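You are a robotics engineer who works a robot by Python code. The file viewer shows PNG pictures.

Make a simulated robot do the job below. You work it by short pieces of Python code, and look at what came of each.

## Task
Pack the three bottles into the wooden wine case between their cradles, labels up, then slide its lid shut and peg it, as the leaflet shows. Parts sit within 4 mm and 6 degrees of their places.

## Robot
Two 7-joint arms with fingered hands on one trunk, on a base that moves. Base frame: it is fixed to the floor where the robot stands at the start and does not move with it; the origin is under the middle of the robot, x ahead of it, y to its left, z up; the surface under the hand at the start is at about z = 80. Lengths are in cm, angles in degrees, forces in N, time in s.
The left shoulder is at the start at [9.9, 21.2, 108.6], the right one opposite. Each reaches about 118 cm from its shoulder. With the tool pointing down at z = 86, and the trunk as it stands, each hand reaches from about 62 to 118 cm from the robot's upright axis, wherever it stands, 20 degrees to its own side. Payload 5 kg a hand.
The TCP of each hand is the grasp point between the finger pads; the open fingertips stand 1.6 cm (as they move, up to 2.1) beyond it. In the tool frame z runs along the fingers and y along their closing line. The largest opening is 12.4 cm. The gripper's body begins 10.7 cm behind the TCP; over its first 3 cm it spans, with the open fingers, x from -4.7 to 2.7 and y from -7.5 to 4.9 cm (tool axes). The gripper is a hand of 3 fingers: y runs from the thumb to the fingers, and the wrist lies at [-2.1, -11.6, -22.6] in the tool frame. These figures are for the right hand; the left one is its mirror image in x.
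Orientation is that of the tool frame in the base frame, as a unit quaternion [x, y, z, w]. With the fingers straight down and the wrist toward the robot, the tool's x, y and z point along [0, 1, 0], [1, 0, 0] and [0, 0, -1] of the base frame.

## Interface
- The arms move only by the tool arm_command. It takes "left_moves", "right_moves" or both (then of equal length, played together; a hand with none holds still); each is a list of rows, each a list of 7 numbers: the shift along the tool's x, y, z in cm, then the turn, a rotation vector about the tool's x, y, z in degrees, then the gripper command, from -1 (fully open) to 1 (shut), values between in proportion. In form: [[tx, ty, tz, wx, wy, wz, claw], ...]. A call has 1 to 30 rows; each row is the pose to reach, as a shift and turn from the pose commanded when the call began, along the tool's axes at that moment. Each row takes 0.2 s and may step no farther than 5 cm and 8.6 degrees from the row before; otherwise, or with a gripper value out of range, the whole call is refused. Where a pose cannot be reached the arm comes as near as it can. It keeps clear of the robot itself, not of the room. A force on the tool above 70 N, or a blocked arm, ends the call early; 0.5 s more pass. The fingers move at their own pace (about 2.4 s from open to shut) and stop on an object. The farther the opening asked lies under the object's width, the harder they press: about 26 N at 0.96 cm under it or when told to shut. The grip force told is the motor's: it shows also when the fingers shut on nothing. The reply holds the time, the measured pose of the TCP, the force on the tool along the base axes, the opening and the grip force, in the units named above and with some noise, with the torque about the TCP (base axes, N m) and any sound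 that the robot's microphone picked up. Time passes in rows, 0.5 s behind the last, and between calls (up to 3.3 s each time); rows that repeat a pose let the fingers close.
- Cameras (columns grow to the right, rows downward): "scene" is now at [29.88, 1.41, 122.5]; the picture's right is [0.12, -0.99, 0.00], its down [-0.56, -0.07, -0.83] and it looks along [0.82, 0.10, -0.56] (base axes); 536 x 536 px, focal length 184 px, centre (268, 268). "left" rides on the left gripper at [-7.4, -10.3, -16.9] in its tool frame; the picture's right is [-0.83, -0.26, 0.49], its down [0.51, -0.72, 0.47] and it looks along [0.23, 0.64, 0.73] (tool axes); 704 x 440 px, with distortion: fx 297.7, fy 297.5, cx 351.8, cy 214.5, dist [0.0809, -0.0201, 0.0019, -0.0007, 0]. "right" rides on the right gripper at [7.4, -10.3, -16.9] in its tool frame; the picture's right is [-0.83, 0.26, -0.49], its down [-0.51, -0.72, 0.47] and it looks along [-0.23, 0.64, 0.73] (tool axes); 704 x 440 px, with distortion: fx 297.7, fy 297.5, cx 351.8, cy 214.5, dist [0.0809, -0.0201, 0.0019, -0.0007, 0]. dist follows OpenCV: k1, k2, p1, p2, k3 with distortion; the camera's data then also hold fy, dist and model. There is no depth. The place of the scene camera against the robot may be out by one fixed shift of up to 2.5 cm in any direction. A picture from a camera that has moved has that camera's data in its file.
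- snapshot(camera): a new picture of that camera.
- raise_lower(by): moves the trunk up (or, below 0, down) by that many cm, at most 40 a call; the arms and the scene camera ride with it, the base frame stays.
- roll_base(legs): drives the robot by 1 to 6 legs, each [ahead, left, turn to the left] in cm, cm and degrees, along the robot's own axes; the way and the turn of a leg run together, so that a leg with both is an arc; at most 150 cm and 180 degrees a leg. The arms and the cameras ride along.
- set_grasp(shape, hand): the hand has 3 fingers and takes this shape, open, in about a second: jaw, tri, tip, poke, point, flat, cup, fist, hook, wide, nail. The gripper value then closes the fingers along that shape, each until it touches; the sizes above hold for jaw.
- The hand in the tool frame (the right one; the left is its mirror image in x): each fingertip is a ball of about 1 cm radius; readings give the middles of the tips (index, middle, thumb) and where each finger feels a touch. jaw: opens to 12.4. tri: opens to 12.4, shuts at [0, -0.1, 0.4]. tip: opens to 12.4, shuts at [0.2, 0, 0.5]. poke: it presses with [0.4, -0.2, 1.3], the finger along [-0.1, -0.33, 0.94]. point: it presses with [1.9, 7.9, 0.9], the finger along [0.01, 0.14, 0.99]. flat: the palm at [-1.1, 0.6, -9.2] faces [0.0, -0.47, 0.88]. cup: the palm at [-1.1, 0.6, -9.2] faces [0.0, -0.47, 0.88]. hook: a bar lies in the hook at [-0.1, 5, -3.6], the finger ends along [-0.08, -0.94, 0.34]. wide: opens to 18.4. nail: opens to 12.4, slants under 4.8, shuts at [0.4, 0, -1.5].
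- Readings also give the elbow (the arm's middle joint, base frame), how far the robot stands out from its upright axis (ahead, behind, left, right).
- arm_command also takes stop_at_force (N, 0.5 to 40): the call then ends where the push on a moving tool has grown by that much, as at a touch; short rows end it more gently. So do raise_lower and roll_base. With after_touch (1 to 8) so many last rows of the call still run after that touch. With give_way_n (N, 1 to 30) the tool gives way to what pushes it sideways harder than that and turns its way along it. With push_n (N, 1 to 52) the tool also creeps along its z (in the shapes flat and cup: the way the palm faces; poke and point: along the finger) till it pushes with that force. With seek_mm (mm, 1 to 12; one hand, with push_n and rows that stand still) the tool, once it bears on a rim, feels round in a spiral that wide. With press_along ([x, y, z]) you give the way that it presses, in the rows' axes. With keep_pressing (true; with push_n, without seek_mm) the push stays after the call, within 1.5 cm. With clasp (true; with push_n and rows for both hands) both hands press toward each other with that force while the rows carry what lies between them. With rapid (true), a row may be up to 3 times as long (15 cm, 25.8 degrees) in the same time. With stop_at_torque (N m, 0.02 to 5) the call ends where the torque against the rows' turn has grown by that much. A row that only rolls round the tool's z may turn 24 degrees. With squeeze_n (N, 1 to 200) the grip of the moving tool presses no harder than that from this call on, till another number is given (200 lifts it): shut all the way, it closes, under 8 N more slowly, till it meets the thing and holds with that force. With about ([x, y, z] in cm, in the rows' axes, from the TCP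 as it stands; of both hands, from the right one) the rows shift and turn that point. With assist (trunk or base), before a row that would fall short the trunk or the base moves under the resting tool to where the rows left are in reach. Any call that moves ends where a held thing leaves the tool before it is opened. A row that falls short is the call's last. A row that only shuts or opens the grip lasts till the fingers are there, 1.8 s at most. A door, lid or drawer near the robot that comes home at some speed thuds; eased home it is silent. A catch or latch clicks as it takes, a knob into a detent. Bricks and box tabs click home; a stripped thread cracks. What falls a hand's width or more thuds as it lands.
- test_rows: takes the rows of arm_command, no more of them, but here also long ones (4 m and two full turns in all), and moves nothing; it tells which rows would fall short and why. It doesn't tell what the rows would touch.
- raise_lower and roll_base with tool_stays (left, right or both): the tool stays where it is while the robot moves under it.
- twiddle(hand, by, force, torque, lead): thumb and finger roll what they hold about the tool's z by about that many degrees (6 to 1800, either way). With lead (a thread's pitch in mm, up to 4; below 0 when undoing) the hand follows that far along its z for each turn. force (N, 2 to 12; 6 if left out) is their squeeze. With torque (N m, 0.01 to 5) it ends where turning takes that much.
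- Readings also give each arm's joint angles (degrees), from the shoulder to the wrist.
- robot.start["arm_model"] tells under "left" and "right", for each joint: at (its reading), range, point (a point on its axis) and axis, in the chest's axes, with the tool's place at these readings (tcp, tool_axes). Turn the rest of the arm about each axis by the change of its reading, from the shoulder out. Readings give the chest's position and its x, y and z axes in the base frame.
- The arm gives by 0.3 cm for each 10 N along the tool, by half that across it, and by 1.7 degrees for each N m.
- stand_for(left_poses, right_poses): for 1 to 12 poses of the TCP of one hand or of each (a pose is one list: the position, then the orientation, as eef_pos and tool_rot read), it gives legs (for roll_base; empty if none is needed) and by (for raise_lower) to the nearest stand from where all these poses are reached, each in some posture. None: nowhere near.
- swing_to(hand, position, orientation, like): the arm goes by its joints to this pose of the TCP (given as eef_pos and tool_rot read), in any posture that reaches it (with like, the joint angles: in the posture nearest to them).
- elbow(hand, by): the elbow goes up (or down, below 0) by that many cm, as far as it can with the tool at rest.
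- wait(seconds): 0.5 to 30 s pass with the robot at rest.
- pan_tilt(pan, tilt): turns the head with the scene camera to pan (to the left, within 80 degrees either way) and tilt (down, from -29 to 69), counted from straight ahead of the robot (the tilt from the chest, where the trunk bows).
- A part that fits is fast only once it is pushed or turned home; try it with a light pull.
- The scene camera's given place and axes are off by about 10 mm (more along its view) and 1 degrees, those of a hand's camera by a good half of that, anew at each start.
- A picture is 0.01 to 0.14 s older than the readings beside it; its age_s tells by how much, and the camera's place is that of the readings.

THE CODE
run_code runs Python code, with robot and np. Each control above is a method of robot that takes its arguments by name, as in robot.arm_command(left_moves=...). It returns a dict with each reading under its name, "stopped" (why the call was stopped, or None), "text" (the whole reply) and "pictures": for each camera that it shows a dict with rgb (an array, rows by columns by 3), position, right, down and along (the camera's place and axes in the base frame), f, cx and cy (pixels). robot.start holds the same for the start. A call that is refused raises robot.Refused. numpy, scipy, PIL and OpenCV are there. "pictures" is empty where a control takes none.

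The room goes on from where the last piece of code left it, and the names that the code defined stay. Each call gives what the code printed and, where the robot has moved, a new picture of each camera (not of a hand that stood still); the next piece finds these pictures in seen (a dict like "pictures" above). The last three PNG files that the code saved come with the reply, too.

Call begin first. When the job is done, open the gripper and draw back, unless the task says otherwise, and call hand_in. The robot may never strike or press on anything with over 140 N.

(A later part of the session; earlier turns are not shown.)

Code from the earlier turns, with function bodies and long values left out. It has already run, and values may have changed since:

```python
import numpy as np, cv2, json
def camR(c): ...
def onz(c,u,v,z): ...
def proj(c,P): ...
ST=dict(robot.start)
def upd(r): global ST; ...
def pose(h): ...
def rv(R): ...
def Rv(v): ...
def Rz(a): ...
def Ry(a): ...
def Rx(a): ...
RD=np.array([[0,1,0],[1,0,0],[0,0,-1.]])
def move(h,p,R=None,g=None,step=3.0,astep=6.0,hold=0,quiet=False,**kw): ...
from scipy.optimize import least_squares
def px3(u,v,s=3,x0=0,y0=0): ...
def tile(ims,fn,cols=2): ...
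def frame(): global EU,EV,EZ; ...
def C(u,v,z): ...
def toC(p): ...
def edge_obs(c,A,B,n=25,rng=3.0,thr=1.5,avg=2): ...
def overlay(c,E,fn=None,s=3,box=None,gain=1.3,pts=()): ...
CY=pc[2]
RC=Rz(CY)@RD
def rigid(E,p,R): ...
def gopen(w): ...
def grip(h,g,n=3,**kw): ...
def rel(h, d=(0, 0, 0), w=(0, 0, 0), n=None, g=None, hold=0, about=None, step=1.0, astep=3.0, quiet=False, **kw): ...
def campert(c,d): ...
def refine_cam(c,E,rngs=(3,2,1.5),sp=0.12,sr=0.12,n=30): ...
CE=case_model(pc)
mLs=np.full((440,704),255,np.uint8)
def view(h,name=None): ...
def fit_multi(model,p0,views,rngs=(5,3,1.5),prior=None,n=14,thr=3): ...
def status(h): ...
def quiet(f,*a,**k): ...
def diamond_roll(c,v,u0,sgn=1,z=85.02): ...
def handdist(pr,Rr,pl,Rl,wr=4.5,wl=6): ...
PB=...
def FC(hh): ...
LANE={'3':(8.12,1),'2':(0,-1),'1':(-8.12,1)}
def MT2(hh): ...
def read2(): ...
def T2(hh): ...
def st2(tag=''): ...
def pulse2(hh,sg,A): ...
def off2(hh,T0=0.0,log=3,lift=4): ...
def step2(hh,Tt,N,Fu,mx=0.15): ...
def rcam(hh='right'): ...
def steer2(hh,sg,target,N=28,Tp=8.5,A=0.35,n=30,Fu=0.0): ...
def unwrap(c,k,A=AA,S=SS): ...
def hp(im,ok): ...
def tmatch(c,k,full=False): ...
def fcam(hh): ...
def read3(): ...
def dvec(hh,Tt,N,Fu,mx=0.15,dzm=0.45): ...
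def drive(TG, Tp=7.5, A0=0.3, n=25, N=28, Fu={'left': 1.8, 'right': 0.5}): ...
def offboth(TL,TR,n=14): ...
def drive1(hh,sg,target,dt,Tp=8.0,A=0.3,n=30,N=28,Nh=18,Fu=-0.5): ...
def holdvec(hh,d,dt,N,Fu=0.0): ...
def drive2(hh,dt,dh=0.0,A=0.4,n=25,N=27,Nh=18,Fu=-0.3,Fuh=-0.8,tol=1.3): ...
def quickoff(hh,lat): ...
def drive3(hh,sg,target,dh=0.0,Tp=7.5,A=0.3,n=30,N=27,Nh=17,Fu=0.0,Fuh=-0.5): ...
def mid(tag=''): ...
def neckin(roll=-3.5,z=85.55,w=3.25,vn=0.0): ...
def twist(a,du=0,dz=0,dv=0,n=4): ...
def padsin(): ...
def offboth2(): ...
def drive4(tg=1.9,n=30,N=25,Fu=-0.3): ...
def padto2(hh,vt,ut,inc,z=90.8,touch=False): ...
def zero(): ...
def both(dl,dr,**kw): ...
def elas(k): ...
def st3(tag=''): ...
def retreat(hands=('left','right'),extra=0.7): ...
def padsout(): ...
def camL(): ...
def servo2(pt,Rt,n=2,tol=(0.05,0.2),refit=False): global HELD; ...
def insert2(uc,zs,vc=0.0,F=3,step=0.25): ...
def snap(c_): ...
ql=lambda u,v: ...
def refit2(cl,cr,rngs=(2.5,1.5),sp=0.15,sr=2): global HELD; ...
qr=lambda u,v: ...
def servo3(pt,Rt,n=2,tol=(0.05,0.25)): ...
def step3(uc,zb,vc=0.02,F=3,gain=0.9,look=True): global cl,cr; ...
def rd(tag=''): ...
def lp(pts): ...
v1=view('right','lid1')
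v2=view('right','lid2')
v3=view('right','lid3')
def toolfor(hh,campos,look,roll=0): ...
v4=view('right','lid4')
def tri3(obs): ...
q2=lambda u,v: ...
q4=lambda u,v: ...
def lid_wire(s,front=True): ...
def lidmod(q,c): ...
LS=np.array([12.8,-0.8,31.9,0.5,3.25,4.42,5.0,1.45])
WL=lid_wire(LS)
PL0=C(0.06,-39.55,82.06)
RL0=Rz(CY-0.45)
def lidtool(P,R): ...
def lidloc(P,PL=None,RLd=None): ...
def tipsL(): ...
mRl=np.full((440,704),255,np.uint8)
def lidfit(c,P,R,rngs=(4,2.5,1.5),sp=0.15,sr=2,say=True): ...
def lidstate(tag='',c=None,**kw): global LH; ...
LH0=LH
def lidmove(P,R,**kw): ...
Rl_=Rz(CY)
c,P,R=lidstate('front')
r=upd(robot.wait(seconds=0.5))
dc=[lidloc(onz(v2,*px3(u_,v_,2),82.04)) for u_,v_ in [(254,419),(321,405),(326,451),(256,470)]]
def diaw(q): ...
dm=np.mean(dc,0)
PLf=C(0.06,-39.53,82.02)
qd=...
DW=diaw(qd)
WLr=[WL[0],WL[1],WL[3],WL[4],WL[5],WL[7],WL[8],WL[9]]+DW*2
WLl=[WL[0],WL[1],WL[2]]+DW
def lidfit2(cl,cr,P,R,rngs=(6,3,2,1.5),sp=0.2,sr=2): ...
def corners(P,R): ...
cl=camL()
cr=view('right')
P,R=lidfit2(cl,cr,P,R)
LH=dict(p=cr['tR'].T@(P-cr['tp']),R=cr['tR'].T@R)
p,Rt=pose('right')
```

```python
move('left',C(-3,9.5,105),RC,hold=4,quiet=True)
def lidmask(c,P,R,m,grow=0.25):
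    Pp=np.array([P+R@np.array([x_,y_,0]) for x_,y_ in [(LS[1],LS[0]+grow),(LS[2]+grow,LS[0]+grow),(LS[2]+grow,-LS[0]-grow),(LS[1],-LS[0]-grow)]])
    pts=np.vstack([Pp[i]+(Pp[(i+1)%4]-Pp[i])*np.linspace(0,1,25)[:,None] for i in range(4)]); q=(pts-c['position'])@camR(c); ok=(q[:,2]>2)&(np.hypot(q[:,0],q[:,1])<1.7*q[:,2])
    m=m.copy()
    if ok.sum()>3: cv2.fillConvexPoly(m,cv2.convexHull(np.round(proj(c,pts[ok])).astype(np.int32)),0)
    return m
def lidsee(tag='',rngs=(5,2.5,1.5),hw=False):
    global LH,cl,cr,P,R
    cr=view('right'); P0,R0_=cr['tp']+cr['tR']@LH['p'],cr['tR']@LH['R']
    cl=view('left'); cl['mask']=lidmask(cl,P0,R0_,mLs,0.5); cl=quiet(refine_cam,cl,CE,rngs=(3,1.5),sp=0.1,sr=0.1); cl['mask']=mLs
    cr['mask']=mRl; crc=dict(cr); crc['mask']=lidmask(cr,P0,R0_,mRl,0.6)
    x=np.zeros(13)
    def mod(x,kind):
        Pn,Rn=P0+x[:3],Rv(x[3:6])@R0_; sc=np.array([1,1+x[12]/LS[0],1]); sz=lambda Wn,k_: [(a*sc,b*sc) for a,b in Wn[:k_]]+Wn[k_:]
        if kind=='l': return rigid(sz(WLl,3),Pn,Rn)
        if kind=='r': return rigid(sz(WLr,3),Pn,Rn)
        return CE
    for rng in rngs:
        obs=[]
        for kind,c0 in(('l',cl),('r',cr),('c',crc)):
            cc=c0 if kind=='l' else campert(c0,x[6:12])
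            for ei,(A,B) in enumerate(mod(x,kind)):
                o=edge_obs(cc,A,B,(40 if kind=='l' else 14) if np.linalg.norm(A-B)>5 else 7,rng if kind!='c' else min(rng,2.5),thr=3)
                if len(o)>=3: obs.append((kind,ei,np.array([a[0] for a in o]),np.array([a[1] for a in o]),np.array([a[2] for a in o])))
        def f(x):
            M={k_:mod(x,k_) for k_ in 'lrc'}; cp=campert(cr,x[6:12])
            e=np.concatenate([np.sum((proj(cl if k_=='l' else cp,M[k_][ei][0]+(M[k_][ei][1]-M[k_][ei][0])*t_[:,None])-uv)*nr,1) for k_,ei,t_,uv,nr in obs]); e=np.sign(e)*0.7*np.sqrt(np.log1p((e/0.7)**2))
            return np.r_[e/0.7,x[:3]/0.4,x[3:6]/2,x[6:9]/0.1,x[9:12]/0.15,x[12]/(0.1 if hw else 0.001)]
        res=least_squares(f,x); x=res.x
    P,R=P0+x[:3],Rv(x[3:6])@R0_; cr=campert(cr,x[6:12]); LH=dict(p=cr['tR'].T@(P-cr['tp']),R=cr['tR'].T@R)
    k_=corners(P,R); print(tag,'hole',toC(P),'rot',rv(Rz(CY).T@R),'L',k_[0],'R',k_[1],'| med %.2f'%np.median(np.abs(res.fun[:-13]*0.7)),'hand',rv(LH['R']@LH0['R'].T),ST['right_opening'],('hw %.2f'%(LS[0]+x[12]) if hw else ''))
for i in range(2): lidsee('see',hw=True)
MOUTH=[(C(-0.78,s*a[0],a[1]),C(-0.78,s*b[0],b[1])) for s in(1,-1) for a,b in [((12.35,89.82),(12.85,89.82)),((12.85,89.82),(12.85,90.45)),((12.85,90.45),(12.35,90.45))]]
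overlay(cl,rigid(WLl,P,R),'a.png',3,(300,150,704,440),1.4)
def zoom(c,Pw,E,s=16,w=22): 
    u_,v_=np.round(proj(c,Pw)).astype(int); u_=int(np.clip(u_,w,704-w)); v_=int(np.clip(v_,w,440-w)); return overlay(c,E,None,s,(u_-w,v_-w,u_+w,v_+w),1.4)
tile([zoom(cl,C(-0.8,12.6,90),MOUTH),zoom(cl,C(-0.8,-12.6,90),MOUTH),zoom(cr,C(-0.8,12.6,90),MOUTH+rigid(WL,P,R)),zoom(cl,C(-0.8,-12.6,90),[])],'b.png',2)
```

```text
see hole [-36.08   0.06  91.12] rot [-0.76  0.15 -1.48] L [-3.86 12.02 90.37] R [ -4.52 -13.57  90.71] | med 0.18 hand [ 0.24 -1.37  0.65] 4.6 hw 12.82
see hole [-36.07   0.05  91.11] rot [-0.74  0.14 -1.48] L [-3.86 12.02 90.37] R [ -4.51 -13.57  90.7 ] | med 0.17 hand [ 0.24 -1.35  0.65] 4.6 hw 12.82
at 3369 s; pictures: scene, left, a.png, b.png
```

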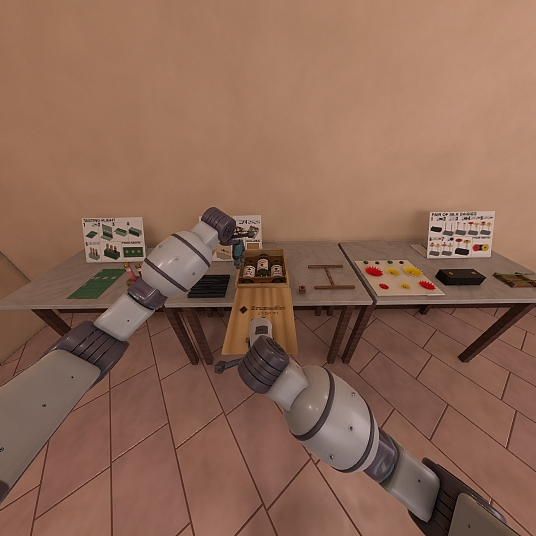

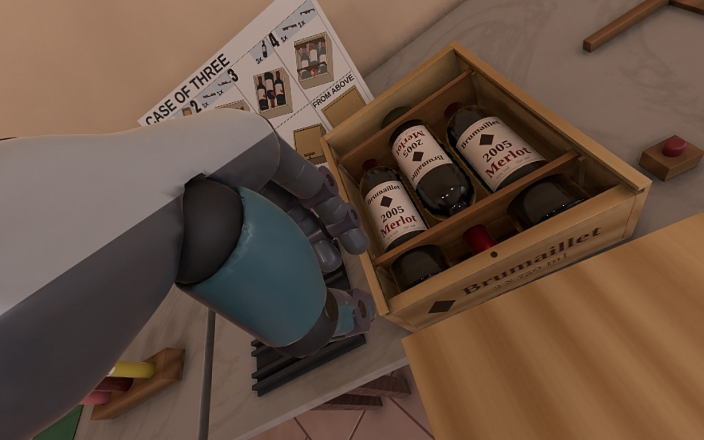

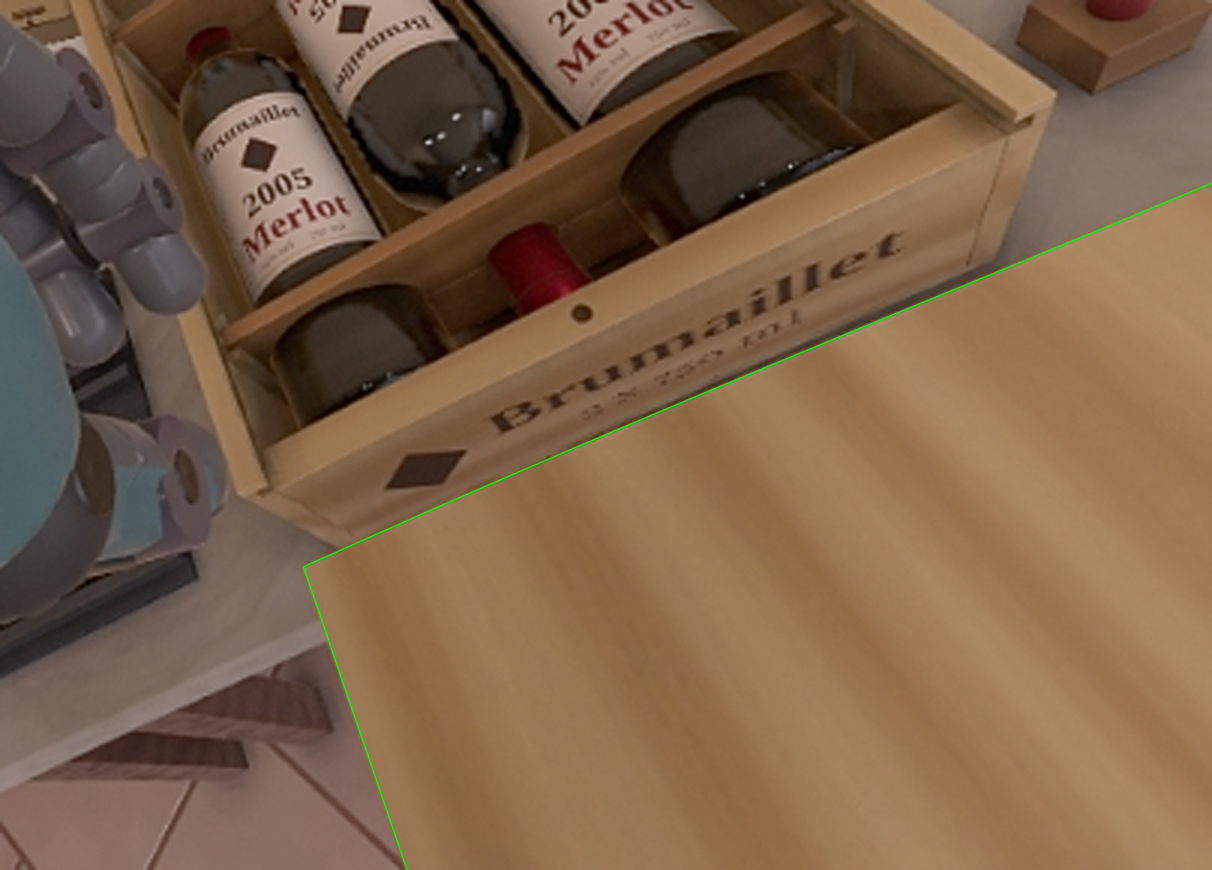

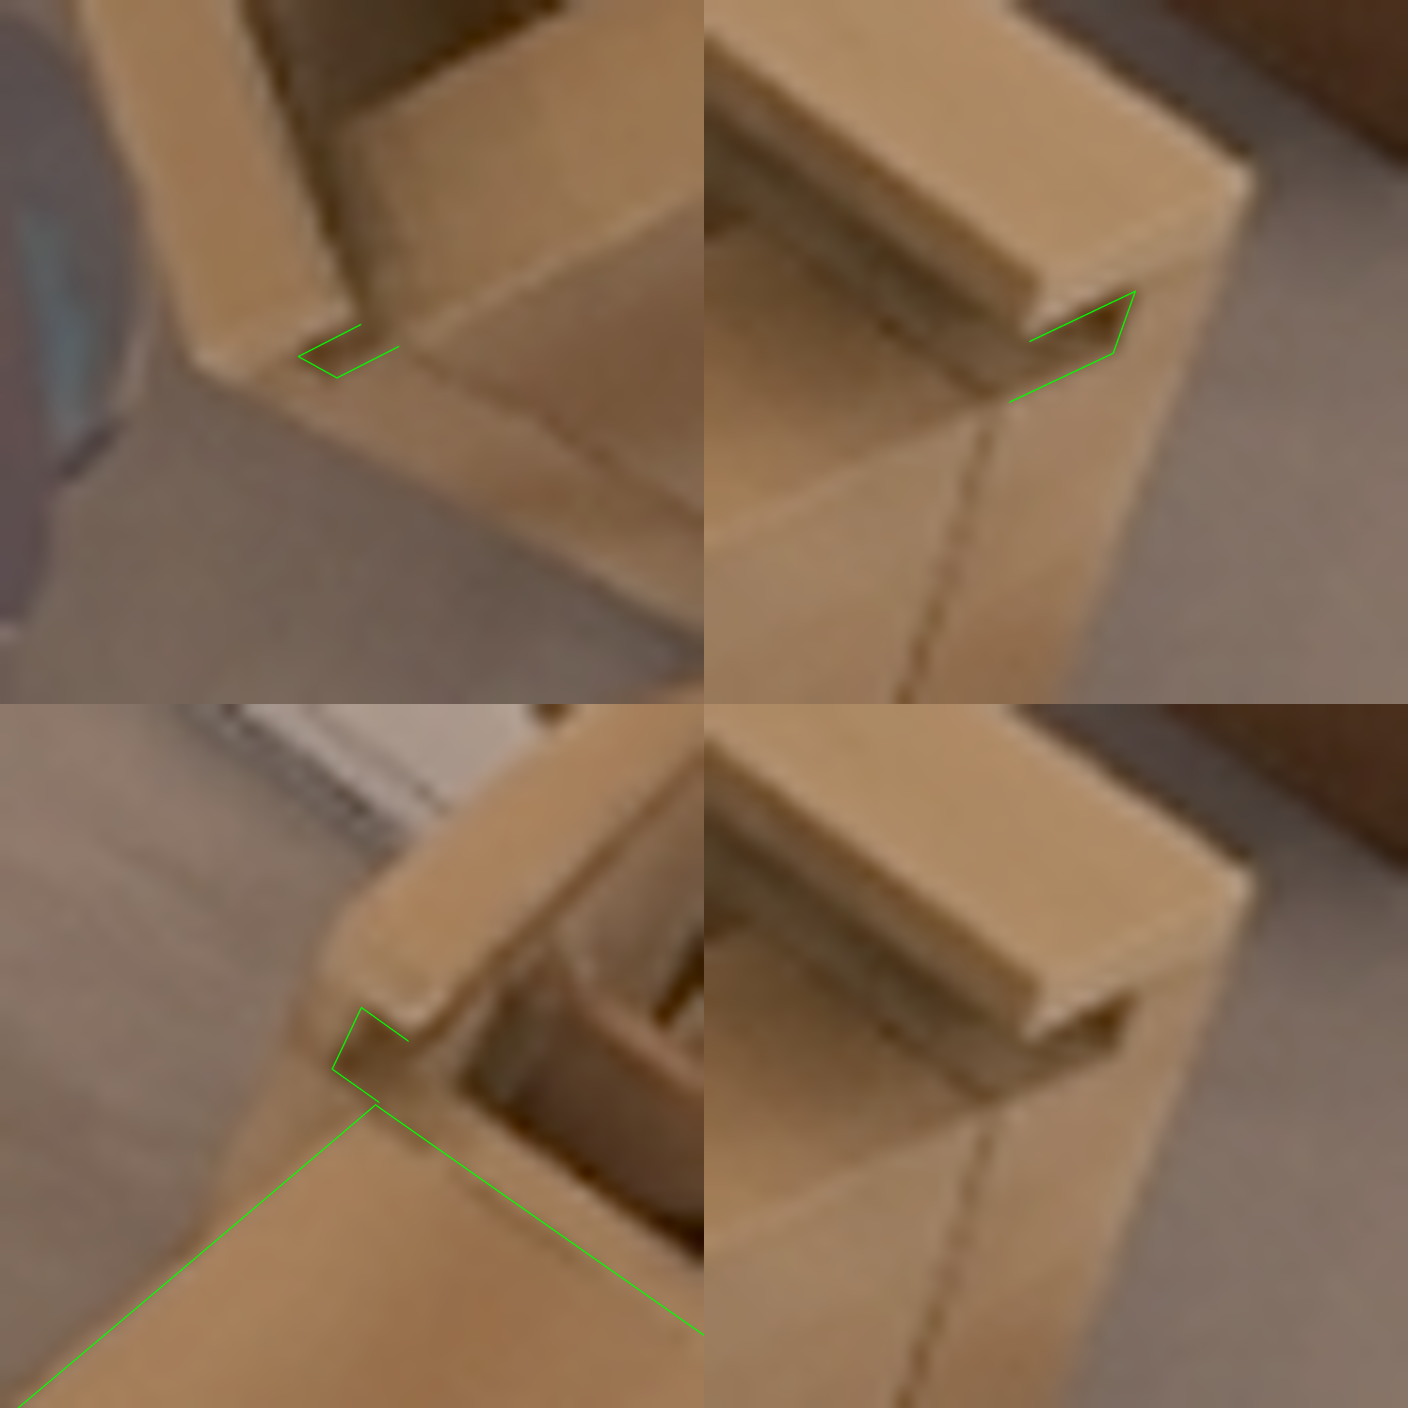

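```python
LCOR=np.array([LS[2],LS[0],-LS[3]])
def lidgo(cu,cv,cz,roll,pitch,yaw,hold=4,step=0.5,astep=0.8,**kw):
    Rt=Rz(CY+yaw)@Ry(pitch)@Rx(roll); k0=P+R@LCOR; d=C(cu,cv,cz)-k0; w=rv(Rt@R.T)
    tp,tR=pose('right'); kk=tp+tR@(LH['p']+LH['R']@LCOR)
    n=int(max(1,np.ceil(np.linalg.norm(d)/step),np.ceil(np.linalg.norm(w)/astep)))
    return rel('right',d,w,n=n,about=kk,hold=hold,quiet=True,**kw)
def dl(): 
    c_=dict(cl); return np.round([diamond_roll(c_,LANE[j][0],PB[j][0],LANE[j][1],z=85.0) for j in '321'],1)
print(dl())
lidgo(-2.0,11.95,90.3,0,0.2,-3); lidsee('a')
lidgo(-1.5,11.95,90.3,0,0.2,-3); lidsee('b')
k_=corners(P,R)
if abs(k_[0,1]-11.95)<0.2 and k_[:,2].min()>90.1:
    lidgo(0.25,11.95,90.3,0,0.2,-3); lidsee('c'); print(FC('right'),dl())
overlay(cl,rigid(WLl,P,R),'a.png',3,(300,150,704,440),1.4)
_=tile([zoom(cl,C(-0.8,12.6,90),[]),zoom(cl,C(-0.8,-12.6,90),[]),zoom(cr,C(-0.8,12.6,90),MOUTH+rigid(WL,P,R)),zoom(cr,C(-0.8,12.6,90),[])],'b.png',2)
```

```text
[-6.  10.7 10.5]
a hole [-34.53   0.8   90.67] rot [-0.51 -0.05 -1.58] L [-2.28 12.71 90.09] R [ -2.99 -12.88  90.32] | med 0.16 hand [ 0.32 -1.49 -0.77] 4.6 
b hole [-34.14   1.01  90.98] rot [ 0.34  0.42 -3.6 ] L [-1.5  11.78 90.31] R [ -3.11 -13.77  90.17] | med 0.14 hand [ 0.29 -1.47 -0.41] 4.6 
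c hole [-32.19   0.85  90.87] rot [ 0.05  0.21 -3.03] L [ 0.34 11.94 90.27] R [ -1.01 -13.62  90.24] | med 0.17 hand [ 0.38 -1.3  -0.39] 4.6 
[ 0.17  0.27 -2.44] [-5.8 10.9 10.5]
at 3374 s; pictures: scene, right, a.png, b.png
```

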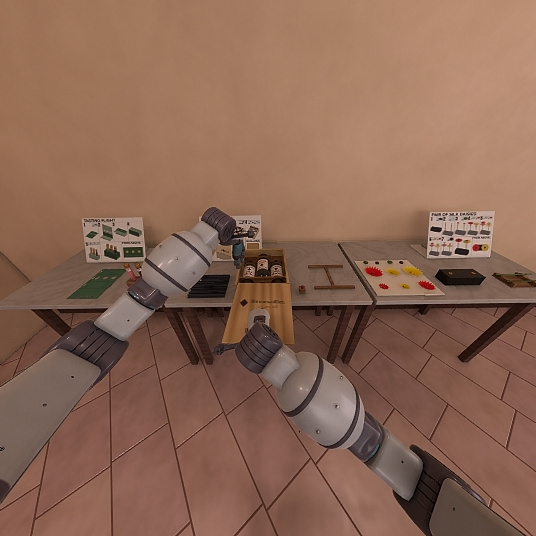

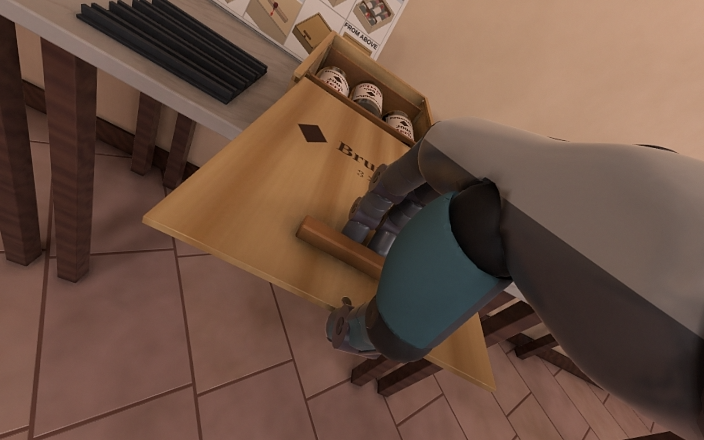

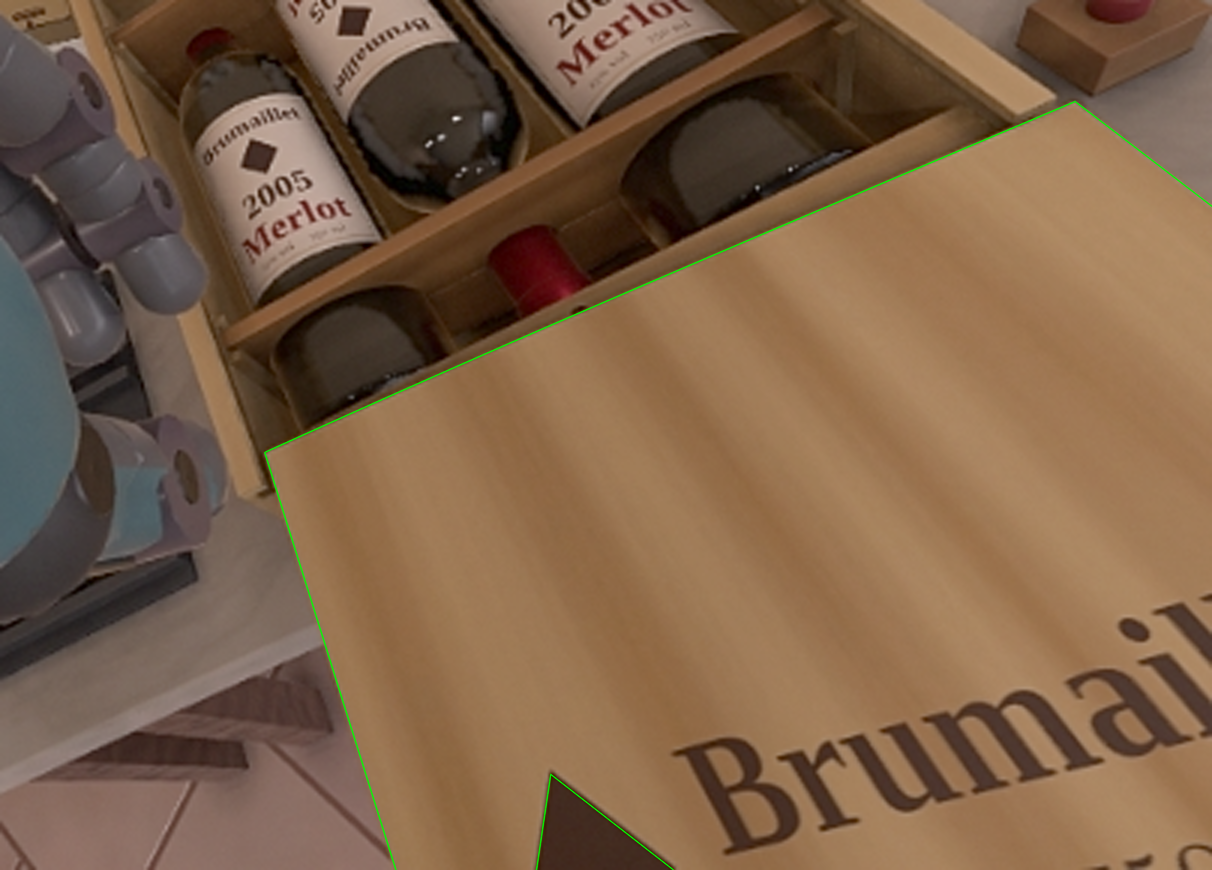

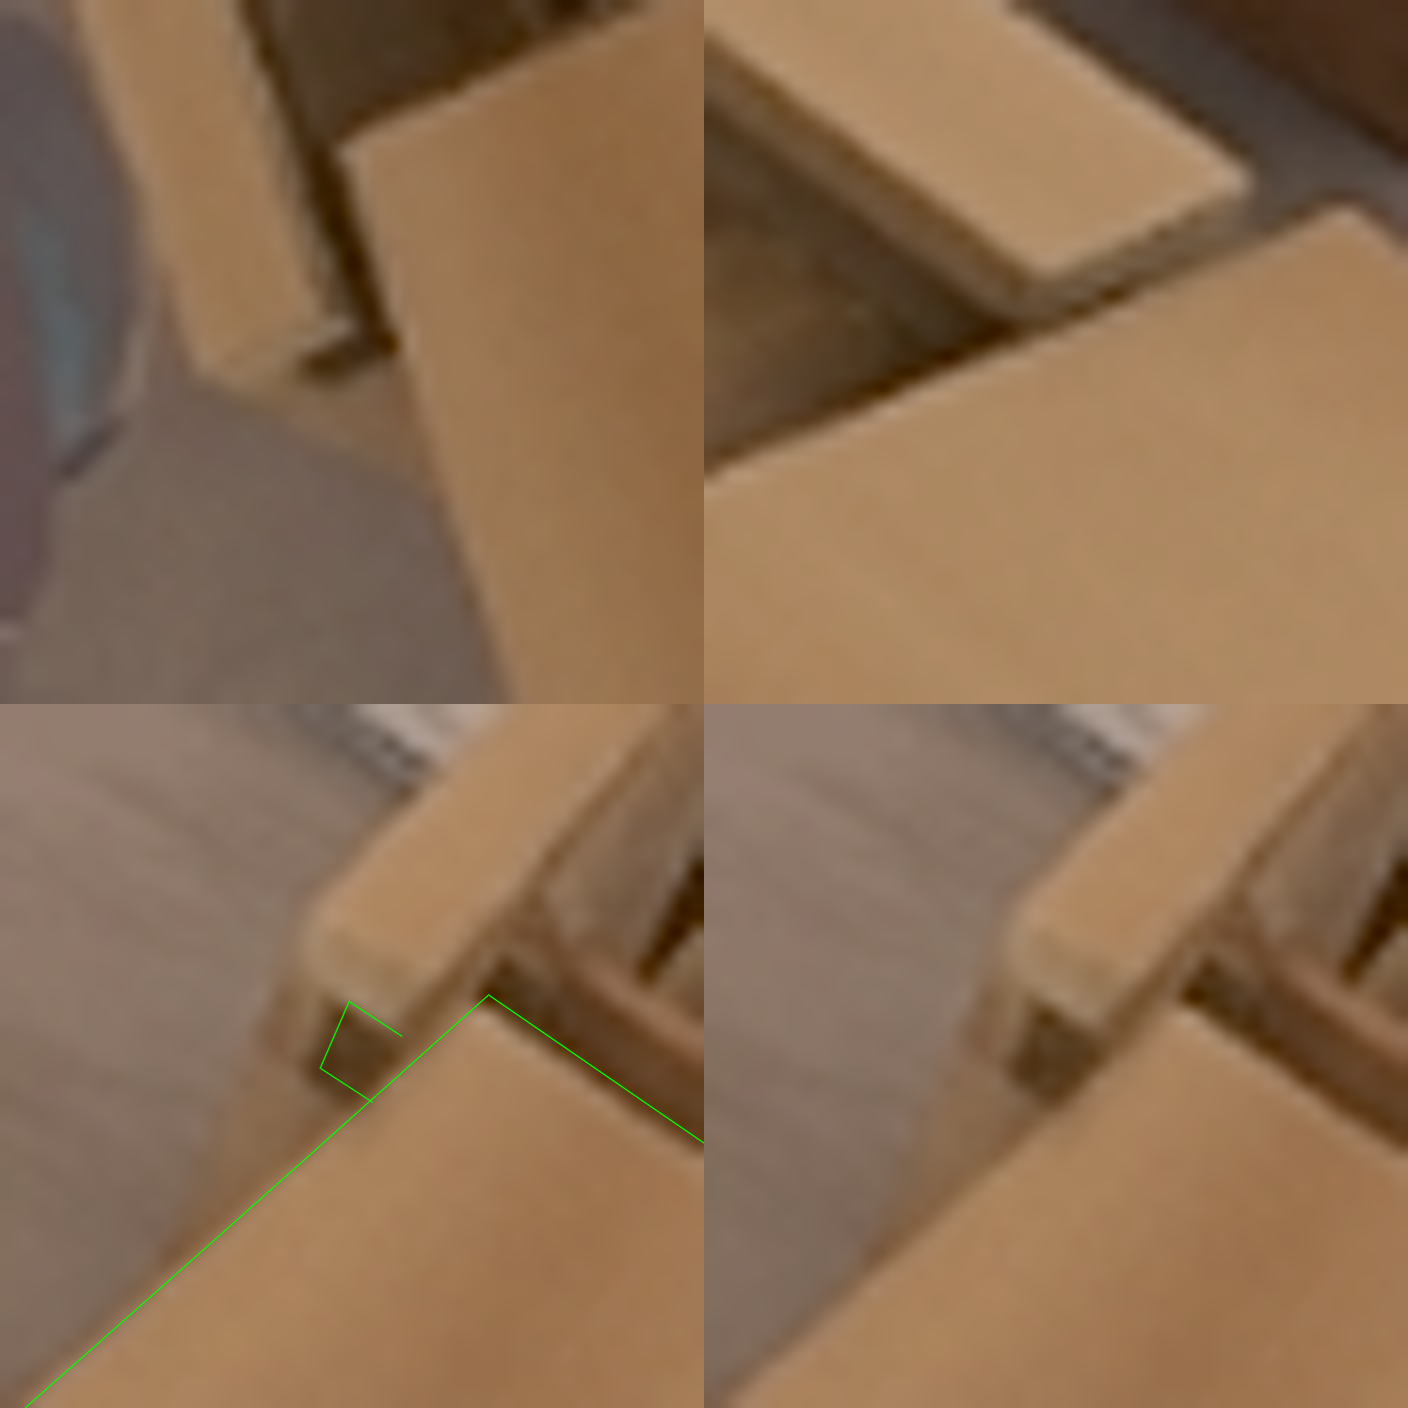

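```python
def TQ(): T=np.array(ST['right_ft_torque']); return np.round([T@EU,T@EV,T[2]],2)
def zooms(): return tile([zoom(cl,C(-0.8,12.6,90),[],12),zoom(cl,C(-0.8,-12.6,90),[],12),zoom(cr,C(-0.8,12.6,90),[],12)],'b.png',3)
t0=ST['time_s']
r=rel('right',-0.6*EZ,n=3,hold=2,quiet=True); lidsee('down'); print(FC('right'),TQ(),dl())
r=rel('right',0.95*EV,n=4,hold=2,quiet=True); lidsee('left'); print(FC('right'),TQ(),dl(),ST['time_s']-t0)
_=zooms()
```

```text
down hole [-32.19   0.87  90.21] rot [ 0.1  -0.28 -3.03] L [ 0.34 11.97 89.88] R [ -1.01 -13.59  89.84] | med 0.15 hand [-0.   -1.24 -0.38] 4.58 
[ 0.33  0.28 -2.13] [-0.02  0.21  0.04] [-7.6 11.  11.9]
left hole [-32.11   1.78  90.19] rot [ 0.55 -0.38 -4.17] L [ 0.64 12.23 90.02] R [ -1.22 -13.3   89.77] | med 0.21 hand [-0.09 -1.07  1.05] 4.6 
[-0.08  0.1  -2.42] [ 0.01  0.25 -0.05] [-9.  10.8 12.6] 3.0
at 3377 s; pictures: scene, right, b.png
```

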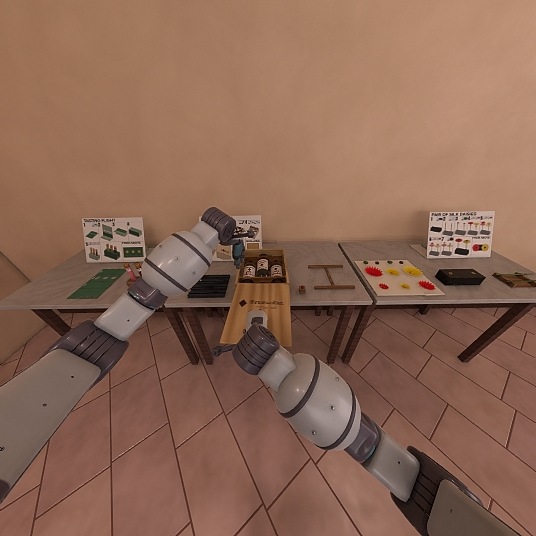

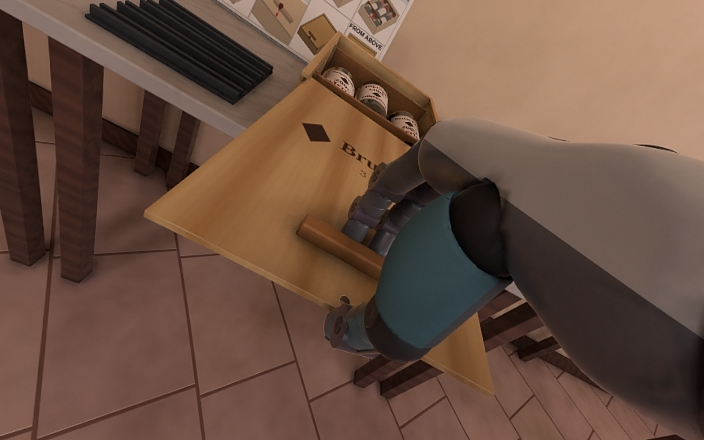

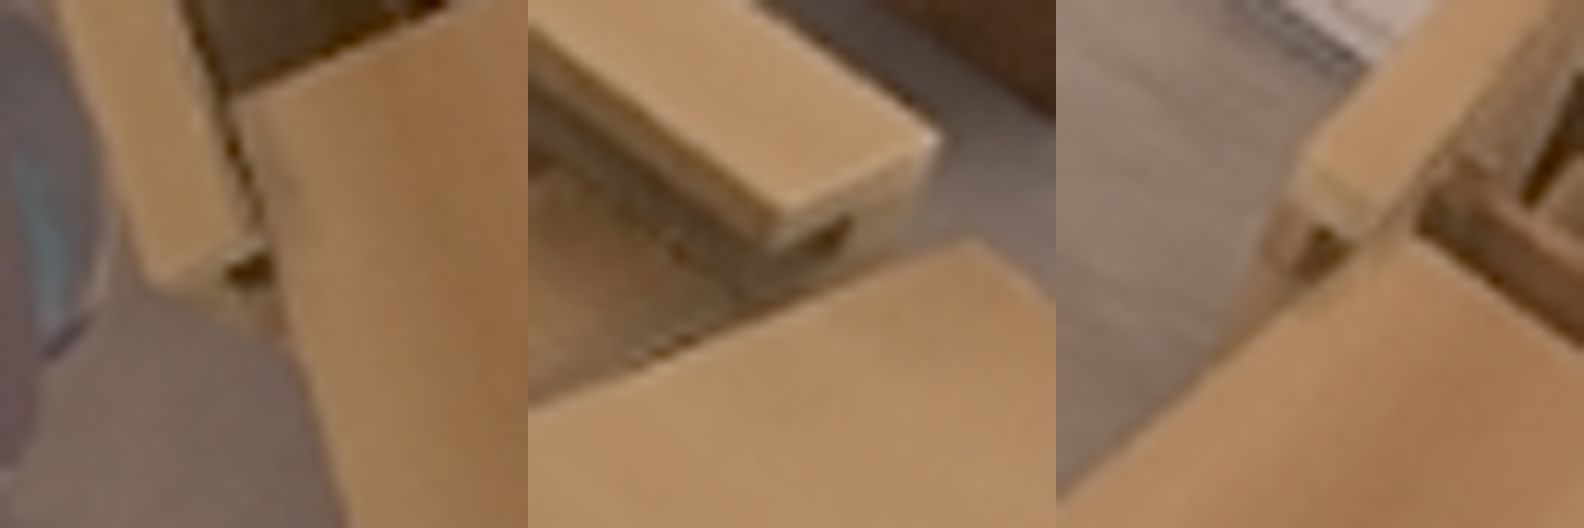

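```python
tp,tR=pose('right'); kk=tp+tR@(LH['p']+LH['R']@LCOR)
r=rel('right',-0.45*EZ,-0.6*EU,n=2,about=kk,hold=2,quiet=True); lidsee('roll'); print(FC('right'),TQ(),dl())
r=rel('right',0*EZ,1.0*EZ,n=3,about=tp,hold=2,quiet=True); lidsee('left'); print(FC('right'),TQ(),dl(),ST['time_s']-t0)
_=zooms()
```

```text
roll hole [-32.2    1.74  90.04] rot [ 0.14 -0.56 -3.2 ] L [ 0.37 12.73 89.89] R [ -1.06 -12.83  89.82] | med 0.21 hand [-0.47 -0.74 -0.02] 4.6 
[-0.23 -0.15 -2.29] [-0.    0.19 -0.06] [-9.  10.9 12.7]
left hole [-32.19   1.77  90.08] rot [ 0.07 -0.5  -3.09] L [ 0.36 12.83 89.88] R [ -1.02 -12.74  89.84] | med 0.20 hand [-0.35 -0.9   0.75] 4.61 
[-0.03 -0.43 -1.85] [ 0.02  0.22 -0.14] [-8.9 10.9 12.6] 5.299999999999727
at 3380 s; pictures: scene, b.png
```

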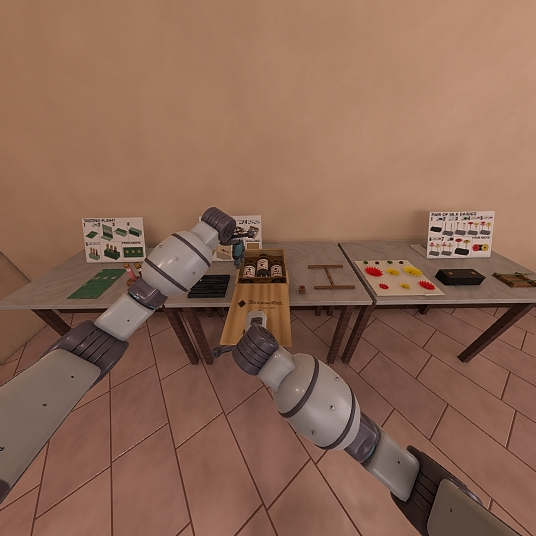

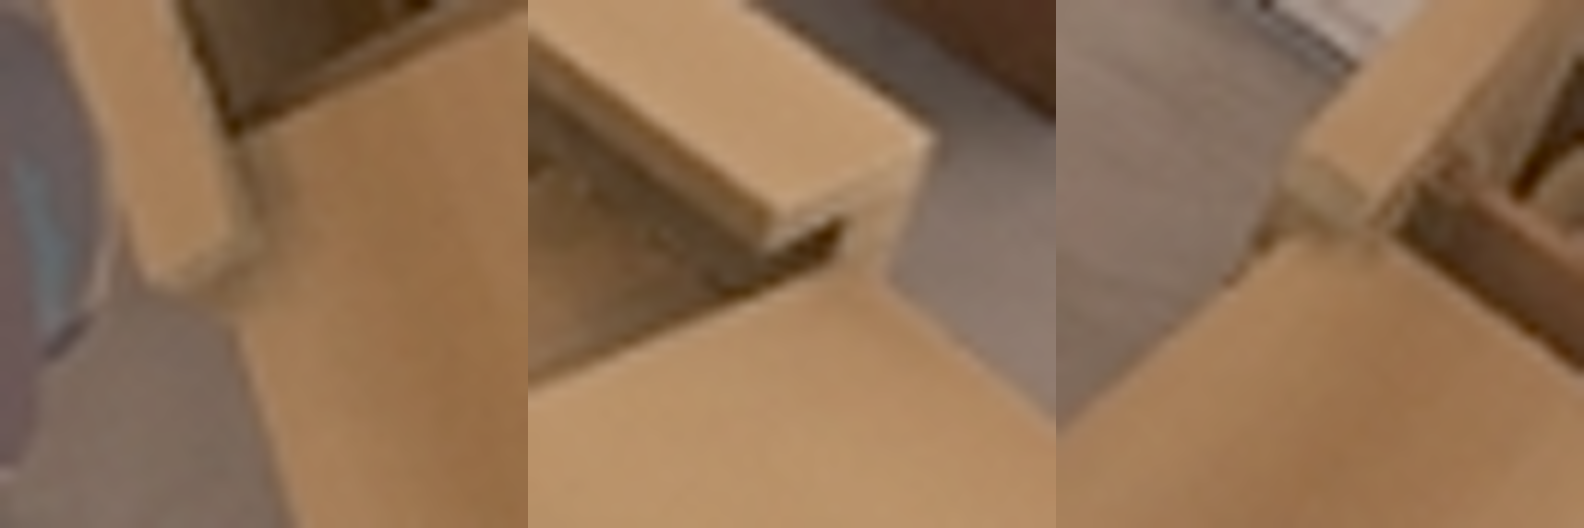

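```python
tp,tR=pose('right'); kk=tp+tR@(LH['p']+LH['R']@LCOR)
r=rel('right',0*EZ,2.6*EZ,n=6,about=kk,hold=2,quiet=True); lidsee('straight'); print(FC('right'),TQ(),dl())
if corners(P,R)[1,0]>-0.5:
    r=rel('right',4*EU-toC(P)[1]*EV+(90.33-P[2])*EZ,step=0.4,hold=2,stop_at_force=4); lidsee('in'); print(FC('right'),TQ(),dl())
_=zooms()
```

```text
straight hole [-31.57   0.24  89.8 ] rot [ 0.02 -0.99 -0.27] L [ 0.4  12.89 89.86] R [  0.28 -12.71  89.85] | med 0.23 hand [-0.7  -1.03  0.8 ] 4.6 
[-0.35 -0.56 -1.67] [-0.02  0.19 -0.11] [-8.8 10.9 12.7]
right t 3384.1 p [28.75  6.01 91.59] F [0.1, 0.1, -2.7] T [-0.06, 0.34, -0.05] open 4.61 gf 19.8 stop: None
in hole [-27.55  -0.15  90.57] rot [0.   0.27 0.47] L [ 4.24 12.91 89.92] R [  4.45 -12.69  89.92] | med 0.23 hand [ 0.27 -0.83  0.22] 4.61 
[ 0.03 -0.16 -3.02] [-0.01  0.35 -0.05] [-8.7 10.9 12.8]
at 3384 s; pictures: scene, right, b.png
```

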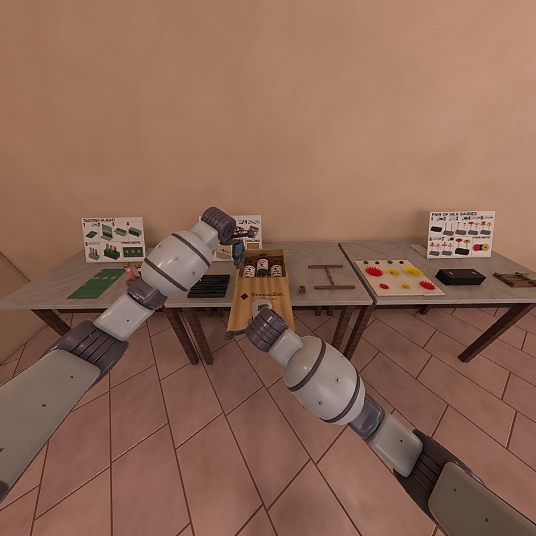

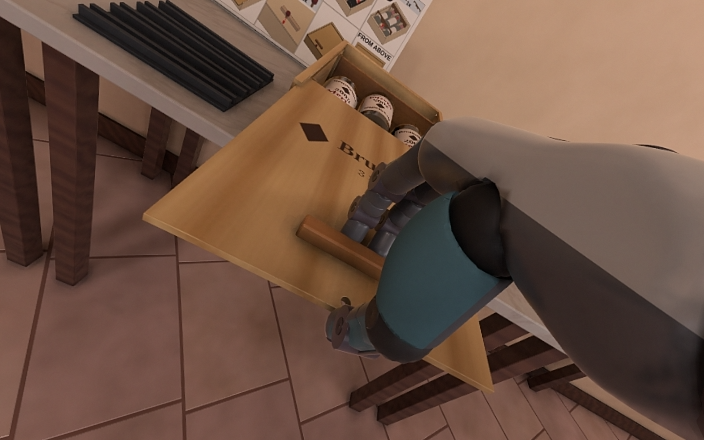

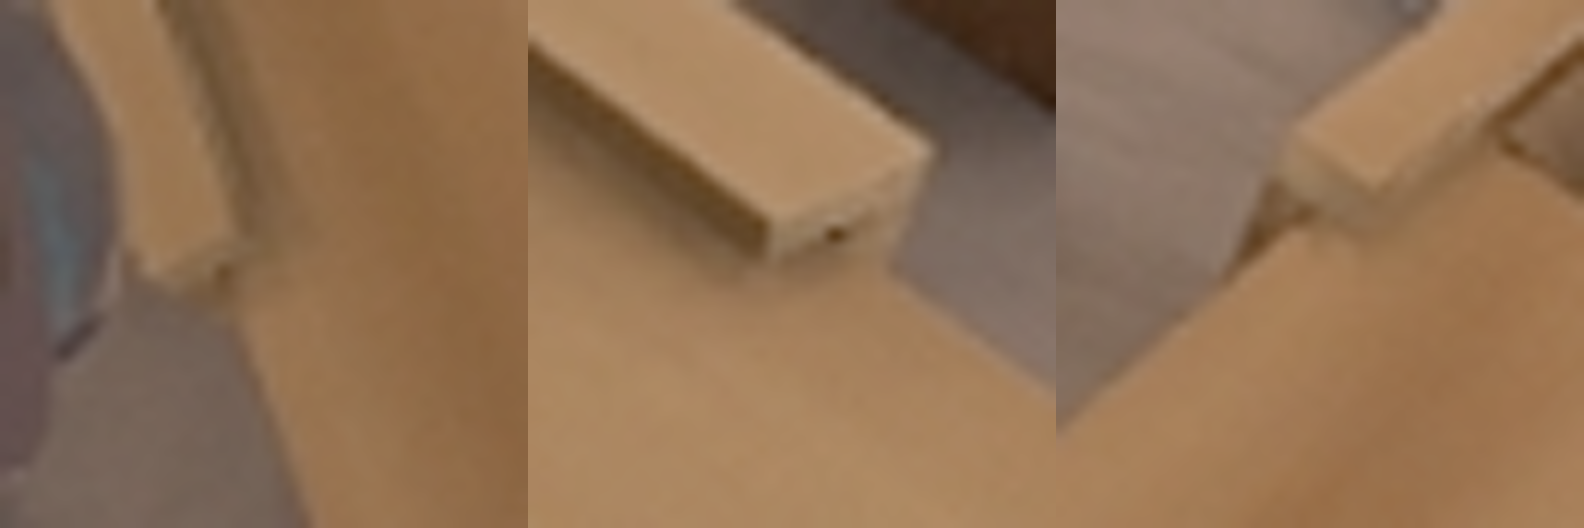

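```python
r=rel('right',-7.5*EU-0.1*EZ,step=0.6,hold=2,stop_at_force=4); lidsee('out'); print(FC('right'),TQ())
r=lidmove(C(-37,0,91),Rz(CY),step=1,quiet=True)
move('left',C(0,20,108),RC,quiet=True)
r=lidmove(C(-37,-39.5,88),Rz(CY-0.4),step=2,hold=3,quiet=True)
def lidr(tag=''):
    global LH,cr,P,R
    cr=view('right'); cr['mask']=mRl; P0,R0_=cr['tp']+cr['tR']@LH['p'],cr['tR']@LH['R']
    q=quiet(fit_multi,lambda q,c_:rigid(WLr+[WL[2]],P0+q[:3],Rv(q[3:])@R0_),np.zeros(6),[cr],rngs=(7,4,2,1.5),prior=[.15]*3+[2]*3,n=16,thr=3)
    P,R=P0+q[:3],Rv(q[3:])@R0_; LH=dict(p=cr['tR'].T@(P-cr['tp']),R=cr['tR'].T@R); print(tag,'hole',toC(P),'rot',rv(Rz(CY).T@R),'hand',rv(LH['R']@LH0['R'].T),ST['right_opening'],FC('right'))
lidr('before stand')
r=lidmove(PL0+3.5*EZ,RL0,step=2,hold=3,quiet=True); lidr('over stand')
r=lidmove(PL0+0.9*EZ,RL0,step=0.7,hold=3,quiet=True); lidr('low')
_=overlay(cr,rigid(WLr,P,R),'a.png',2,None,1.4)
```

```text
right t 3387.7 p [21.52  5.01 91.39] F [0.8, 0.2, -2.1] T [-0.06, 0.31, 0.03] open 4.6 gf 19.9 stop: None
out hole [-35.06  -0.15  90.54] rot [0.16 0.74 0.93] L [-3.38 13.17 89.67] R [ -2.97 -12.42  89.59] | med 0.23 hand [ 0.84 -0.65 -0.13] 4.6 
[-0.23  0.41 -2.07] [-0.01  0.32  0.03]
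before stand hole [-37.04 -39.52  87.98] rot [ 0.2  -0.17 -0.71] hand [ 0.6  -0.61  0.27] 4.62 [-0.25 -0.2  -2.69]
over stand hole [ -0.02 -39.42  85.56] rot [ 0.24 -0.19 -0.4 ] hand [ 0.6  -0.46 -0.04] 4.65 [ 0.47 -0.26 -2.66]
low hole [  0.07 -39.82  83.04] rot [-0.16 -0.12 -0.32] hand [ 0.62 -0.37 -0.09] 4.65 [-0.43  0.13 -2.28]
at 3401 s; pictures: scene, right, left, a.png
```

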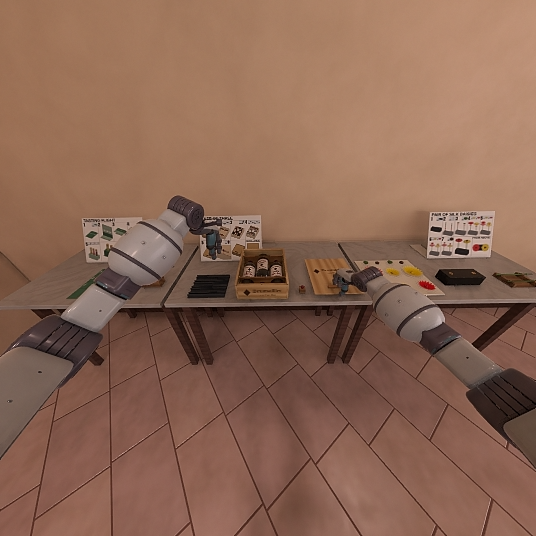

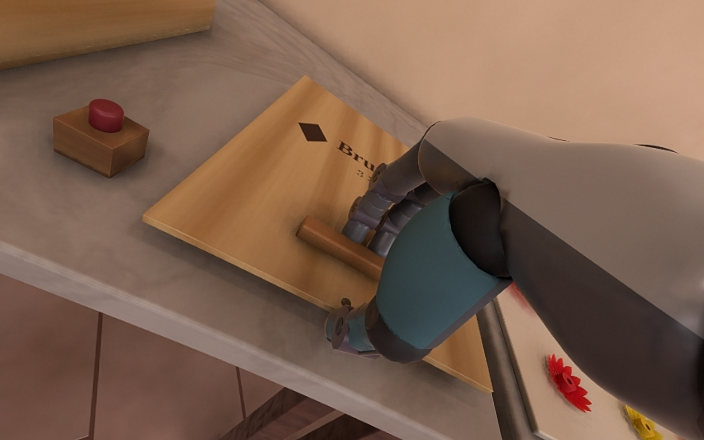

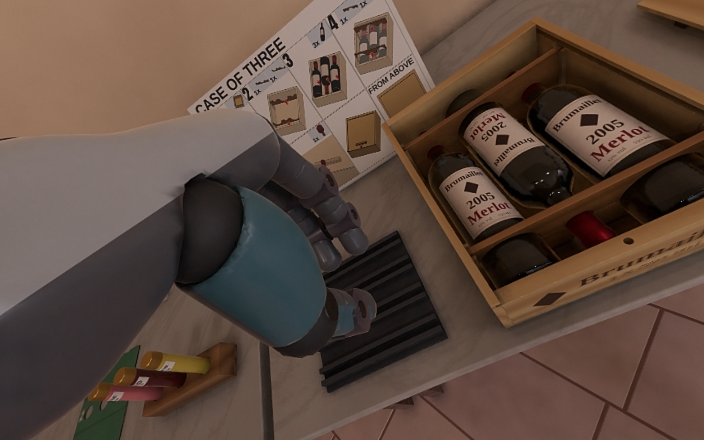

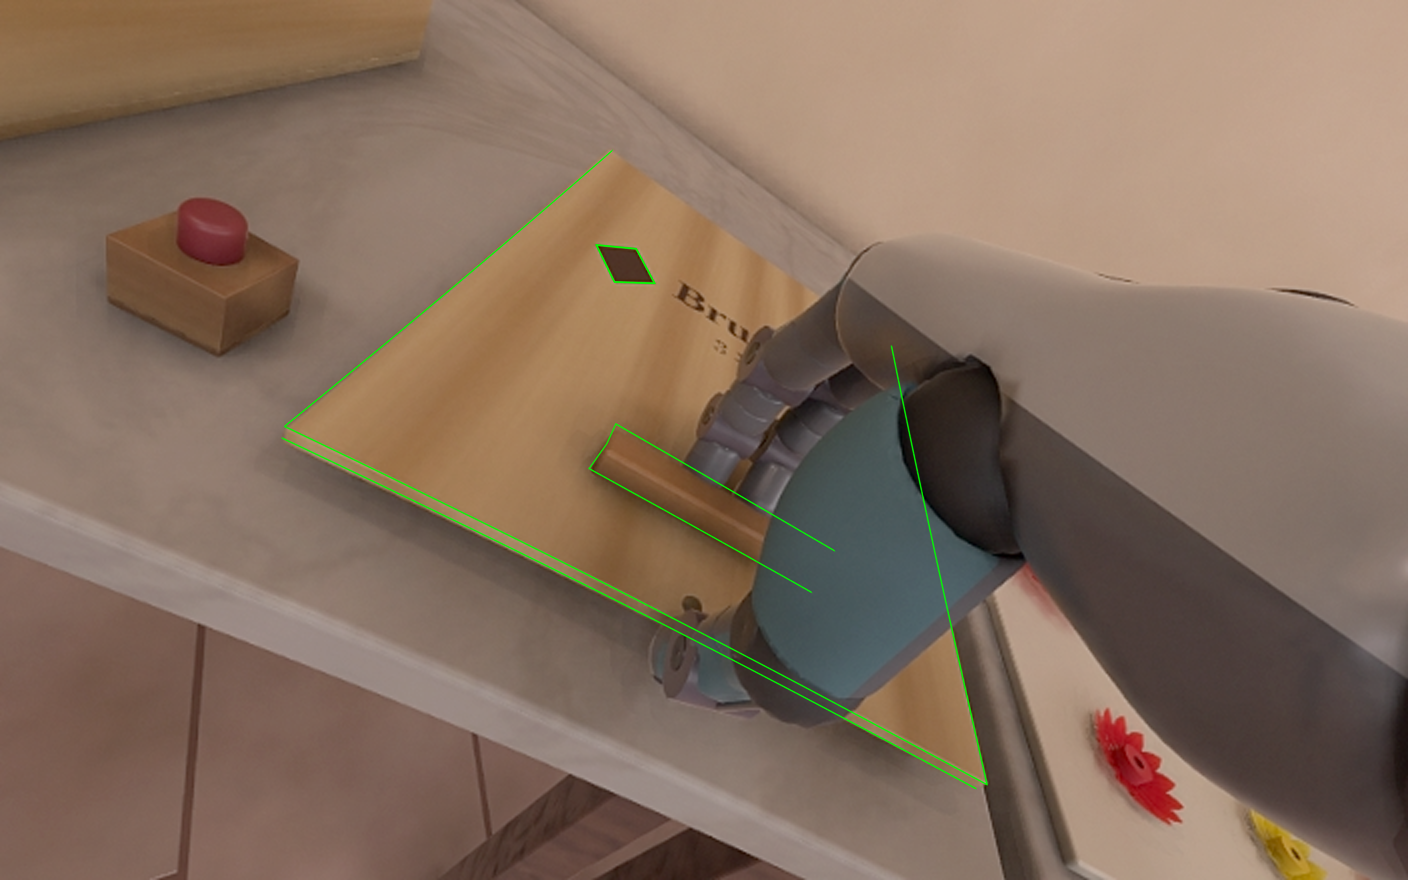

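```python
r=rel('right',0.25*EV-0.75*EZ,n=4,hold=3,quiet=True); print(FC('right'))
for i in range(6):
    if FC('right')[2]>-0.6: break
    r=rel('right',-0.1*EZ,n=1,hold=4,quiet=True); print(FC('right'),TQ())
lidr('down'); pgrip,Rgrip=pose('right'); LHg=dict(LH)
r=grip('right',gopen(6.3),4)
r=rel('right',3*EZ,step=0.5,stop_at_force=4,quiet=True); print(r['stopped'])
r=rel('right',6*EZ,step=2,hold=3,quiet=True)
cr=view('right'); cr['mask']=mRl
q=fit_multi(lambda q,c_:rigid(WLr+[WL[2]],C(q[0],q[1],82.04),Rz(CY+q[2])),[toC(P)[0],toC(P)[1],-0.4],[cr],rngs=(5,2,1.5),prior=[.3,.3,1],n=16,thr=3)
PL1,RL1=C(q[0],q[1],82.04),Rz(CY+q[2]); print('grip in lid frame',RL1.T@(pgrip-PL1),rv(RL1.T@Rgrip@RD.T))
move('right',C(10,-32,104),RC,quiet=True); move('left',C(-8,20,108),RC,quiet=True)
print(toC(pose('right')[0]),toC(pose('left')[0]))
```

```text
[ 0.12 -0.03 -2.58]
[ 0.32  0.05 -0.91] [ 0.01  0.26 -0.02]
[-0.    0.12  0.28] [-0.    0.25 -0.02]
down hole [  0.06 -39.53  82.06] rot [-0.1  -0.87 -0.27] hand [ 0.01 -0.35 -0.11] 4.65 [-0.    0.12  0.28]
None
fit [  0.31 -39.57  -0.35] 208 0.14
grip in lid frame [ 1.75 -0.11  1.06] [  0.29 -12.81   0.4 ]
[  9.95 -31.96 104.12] [ -8.18  20.19 107.94]
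at 3412 s; pictures: scene, right, left
```

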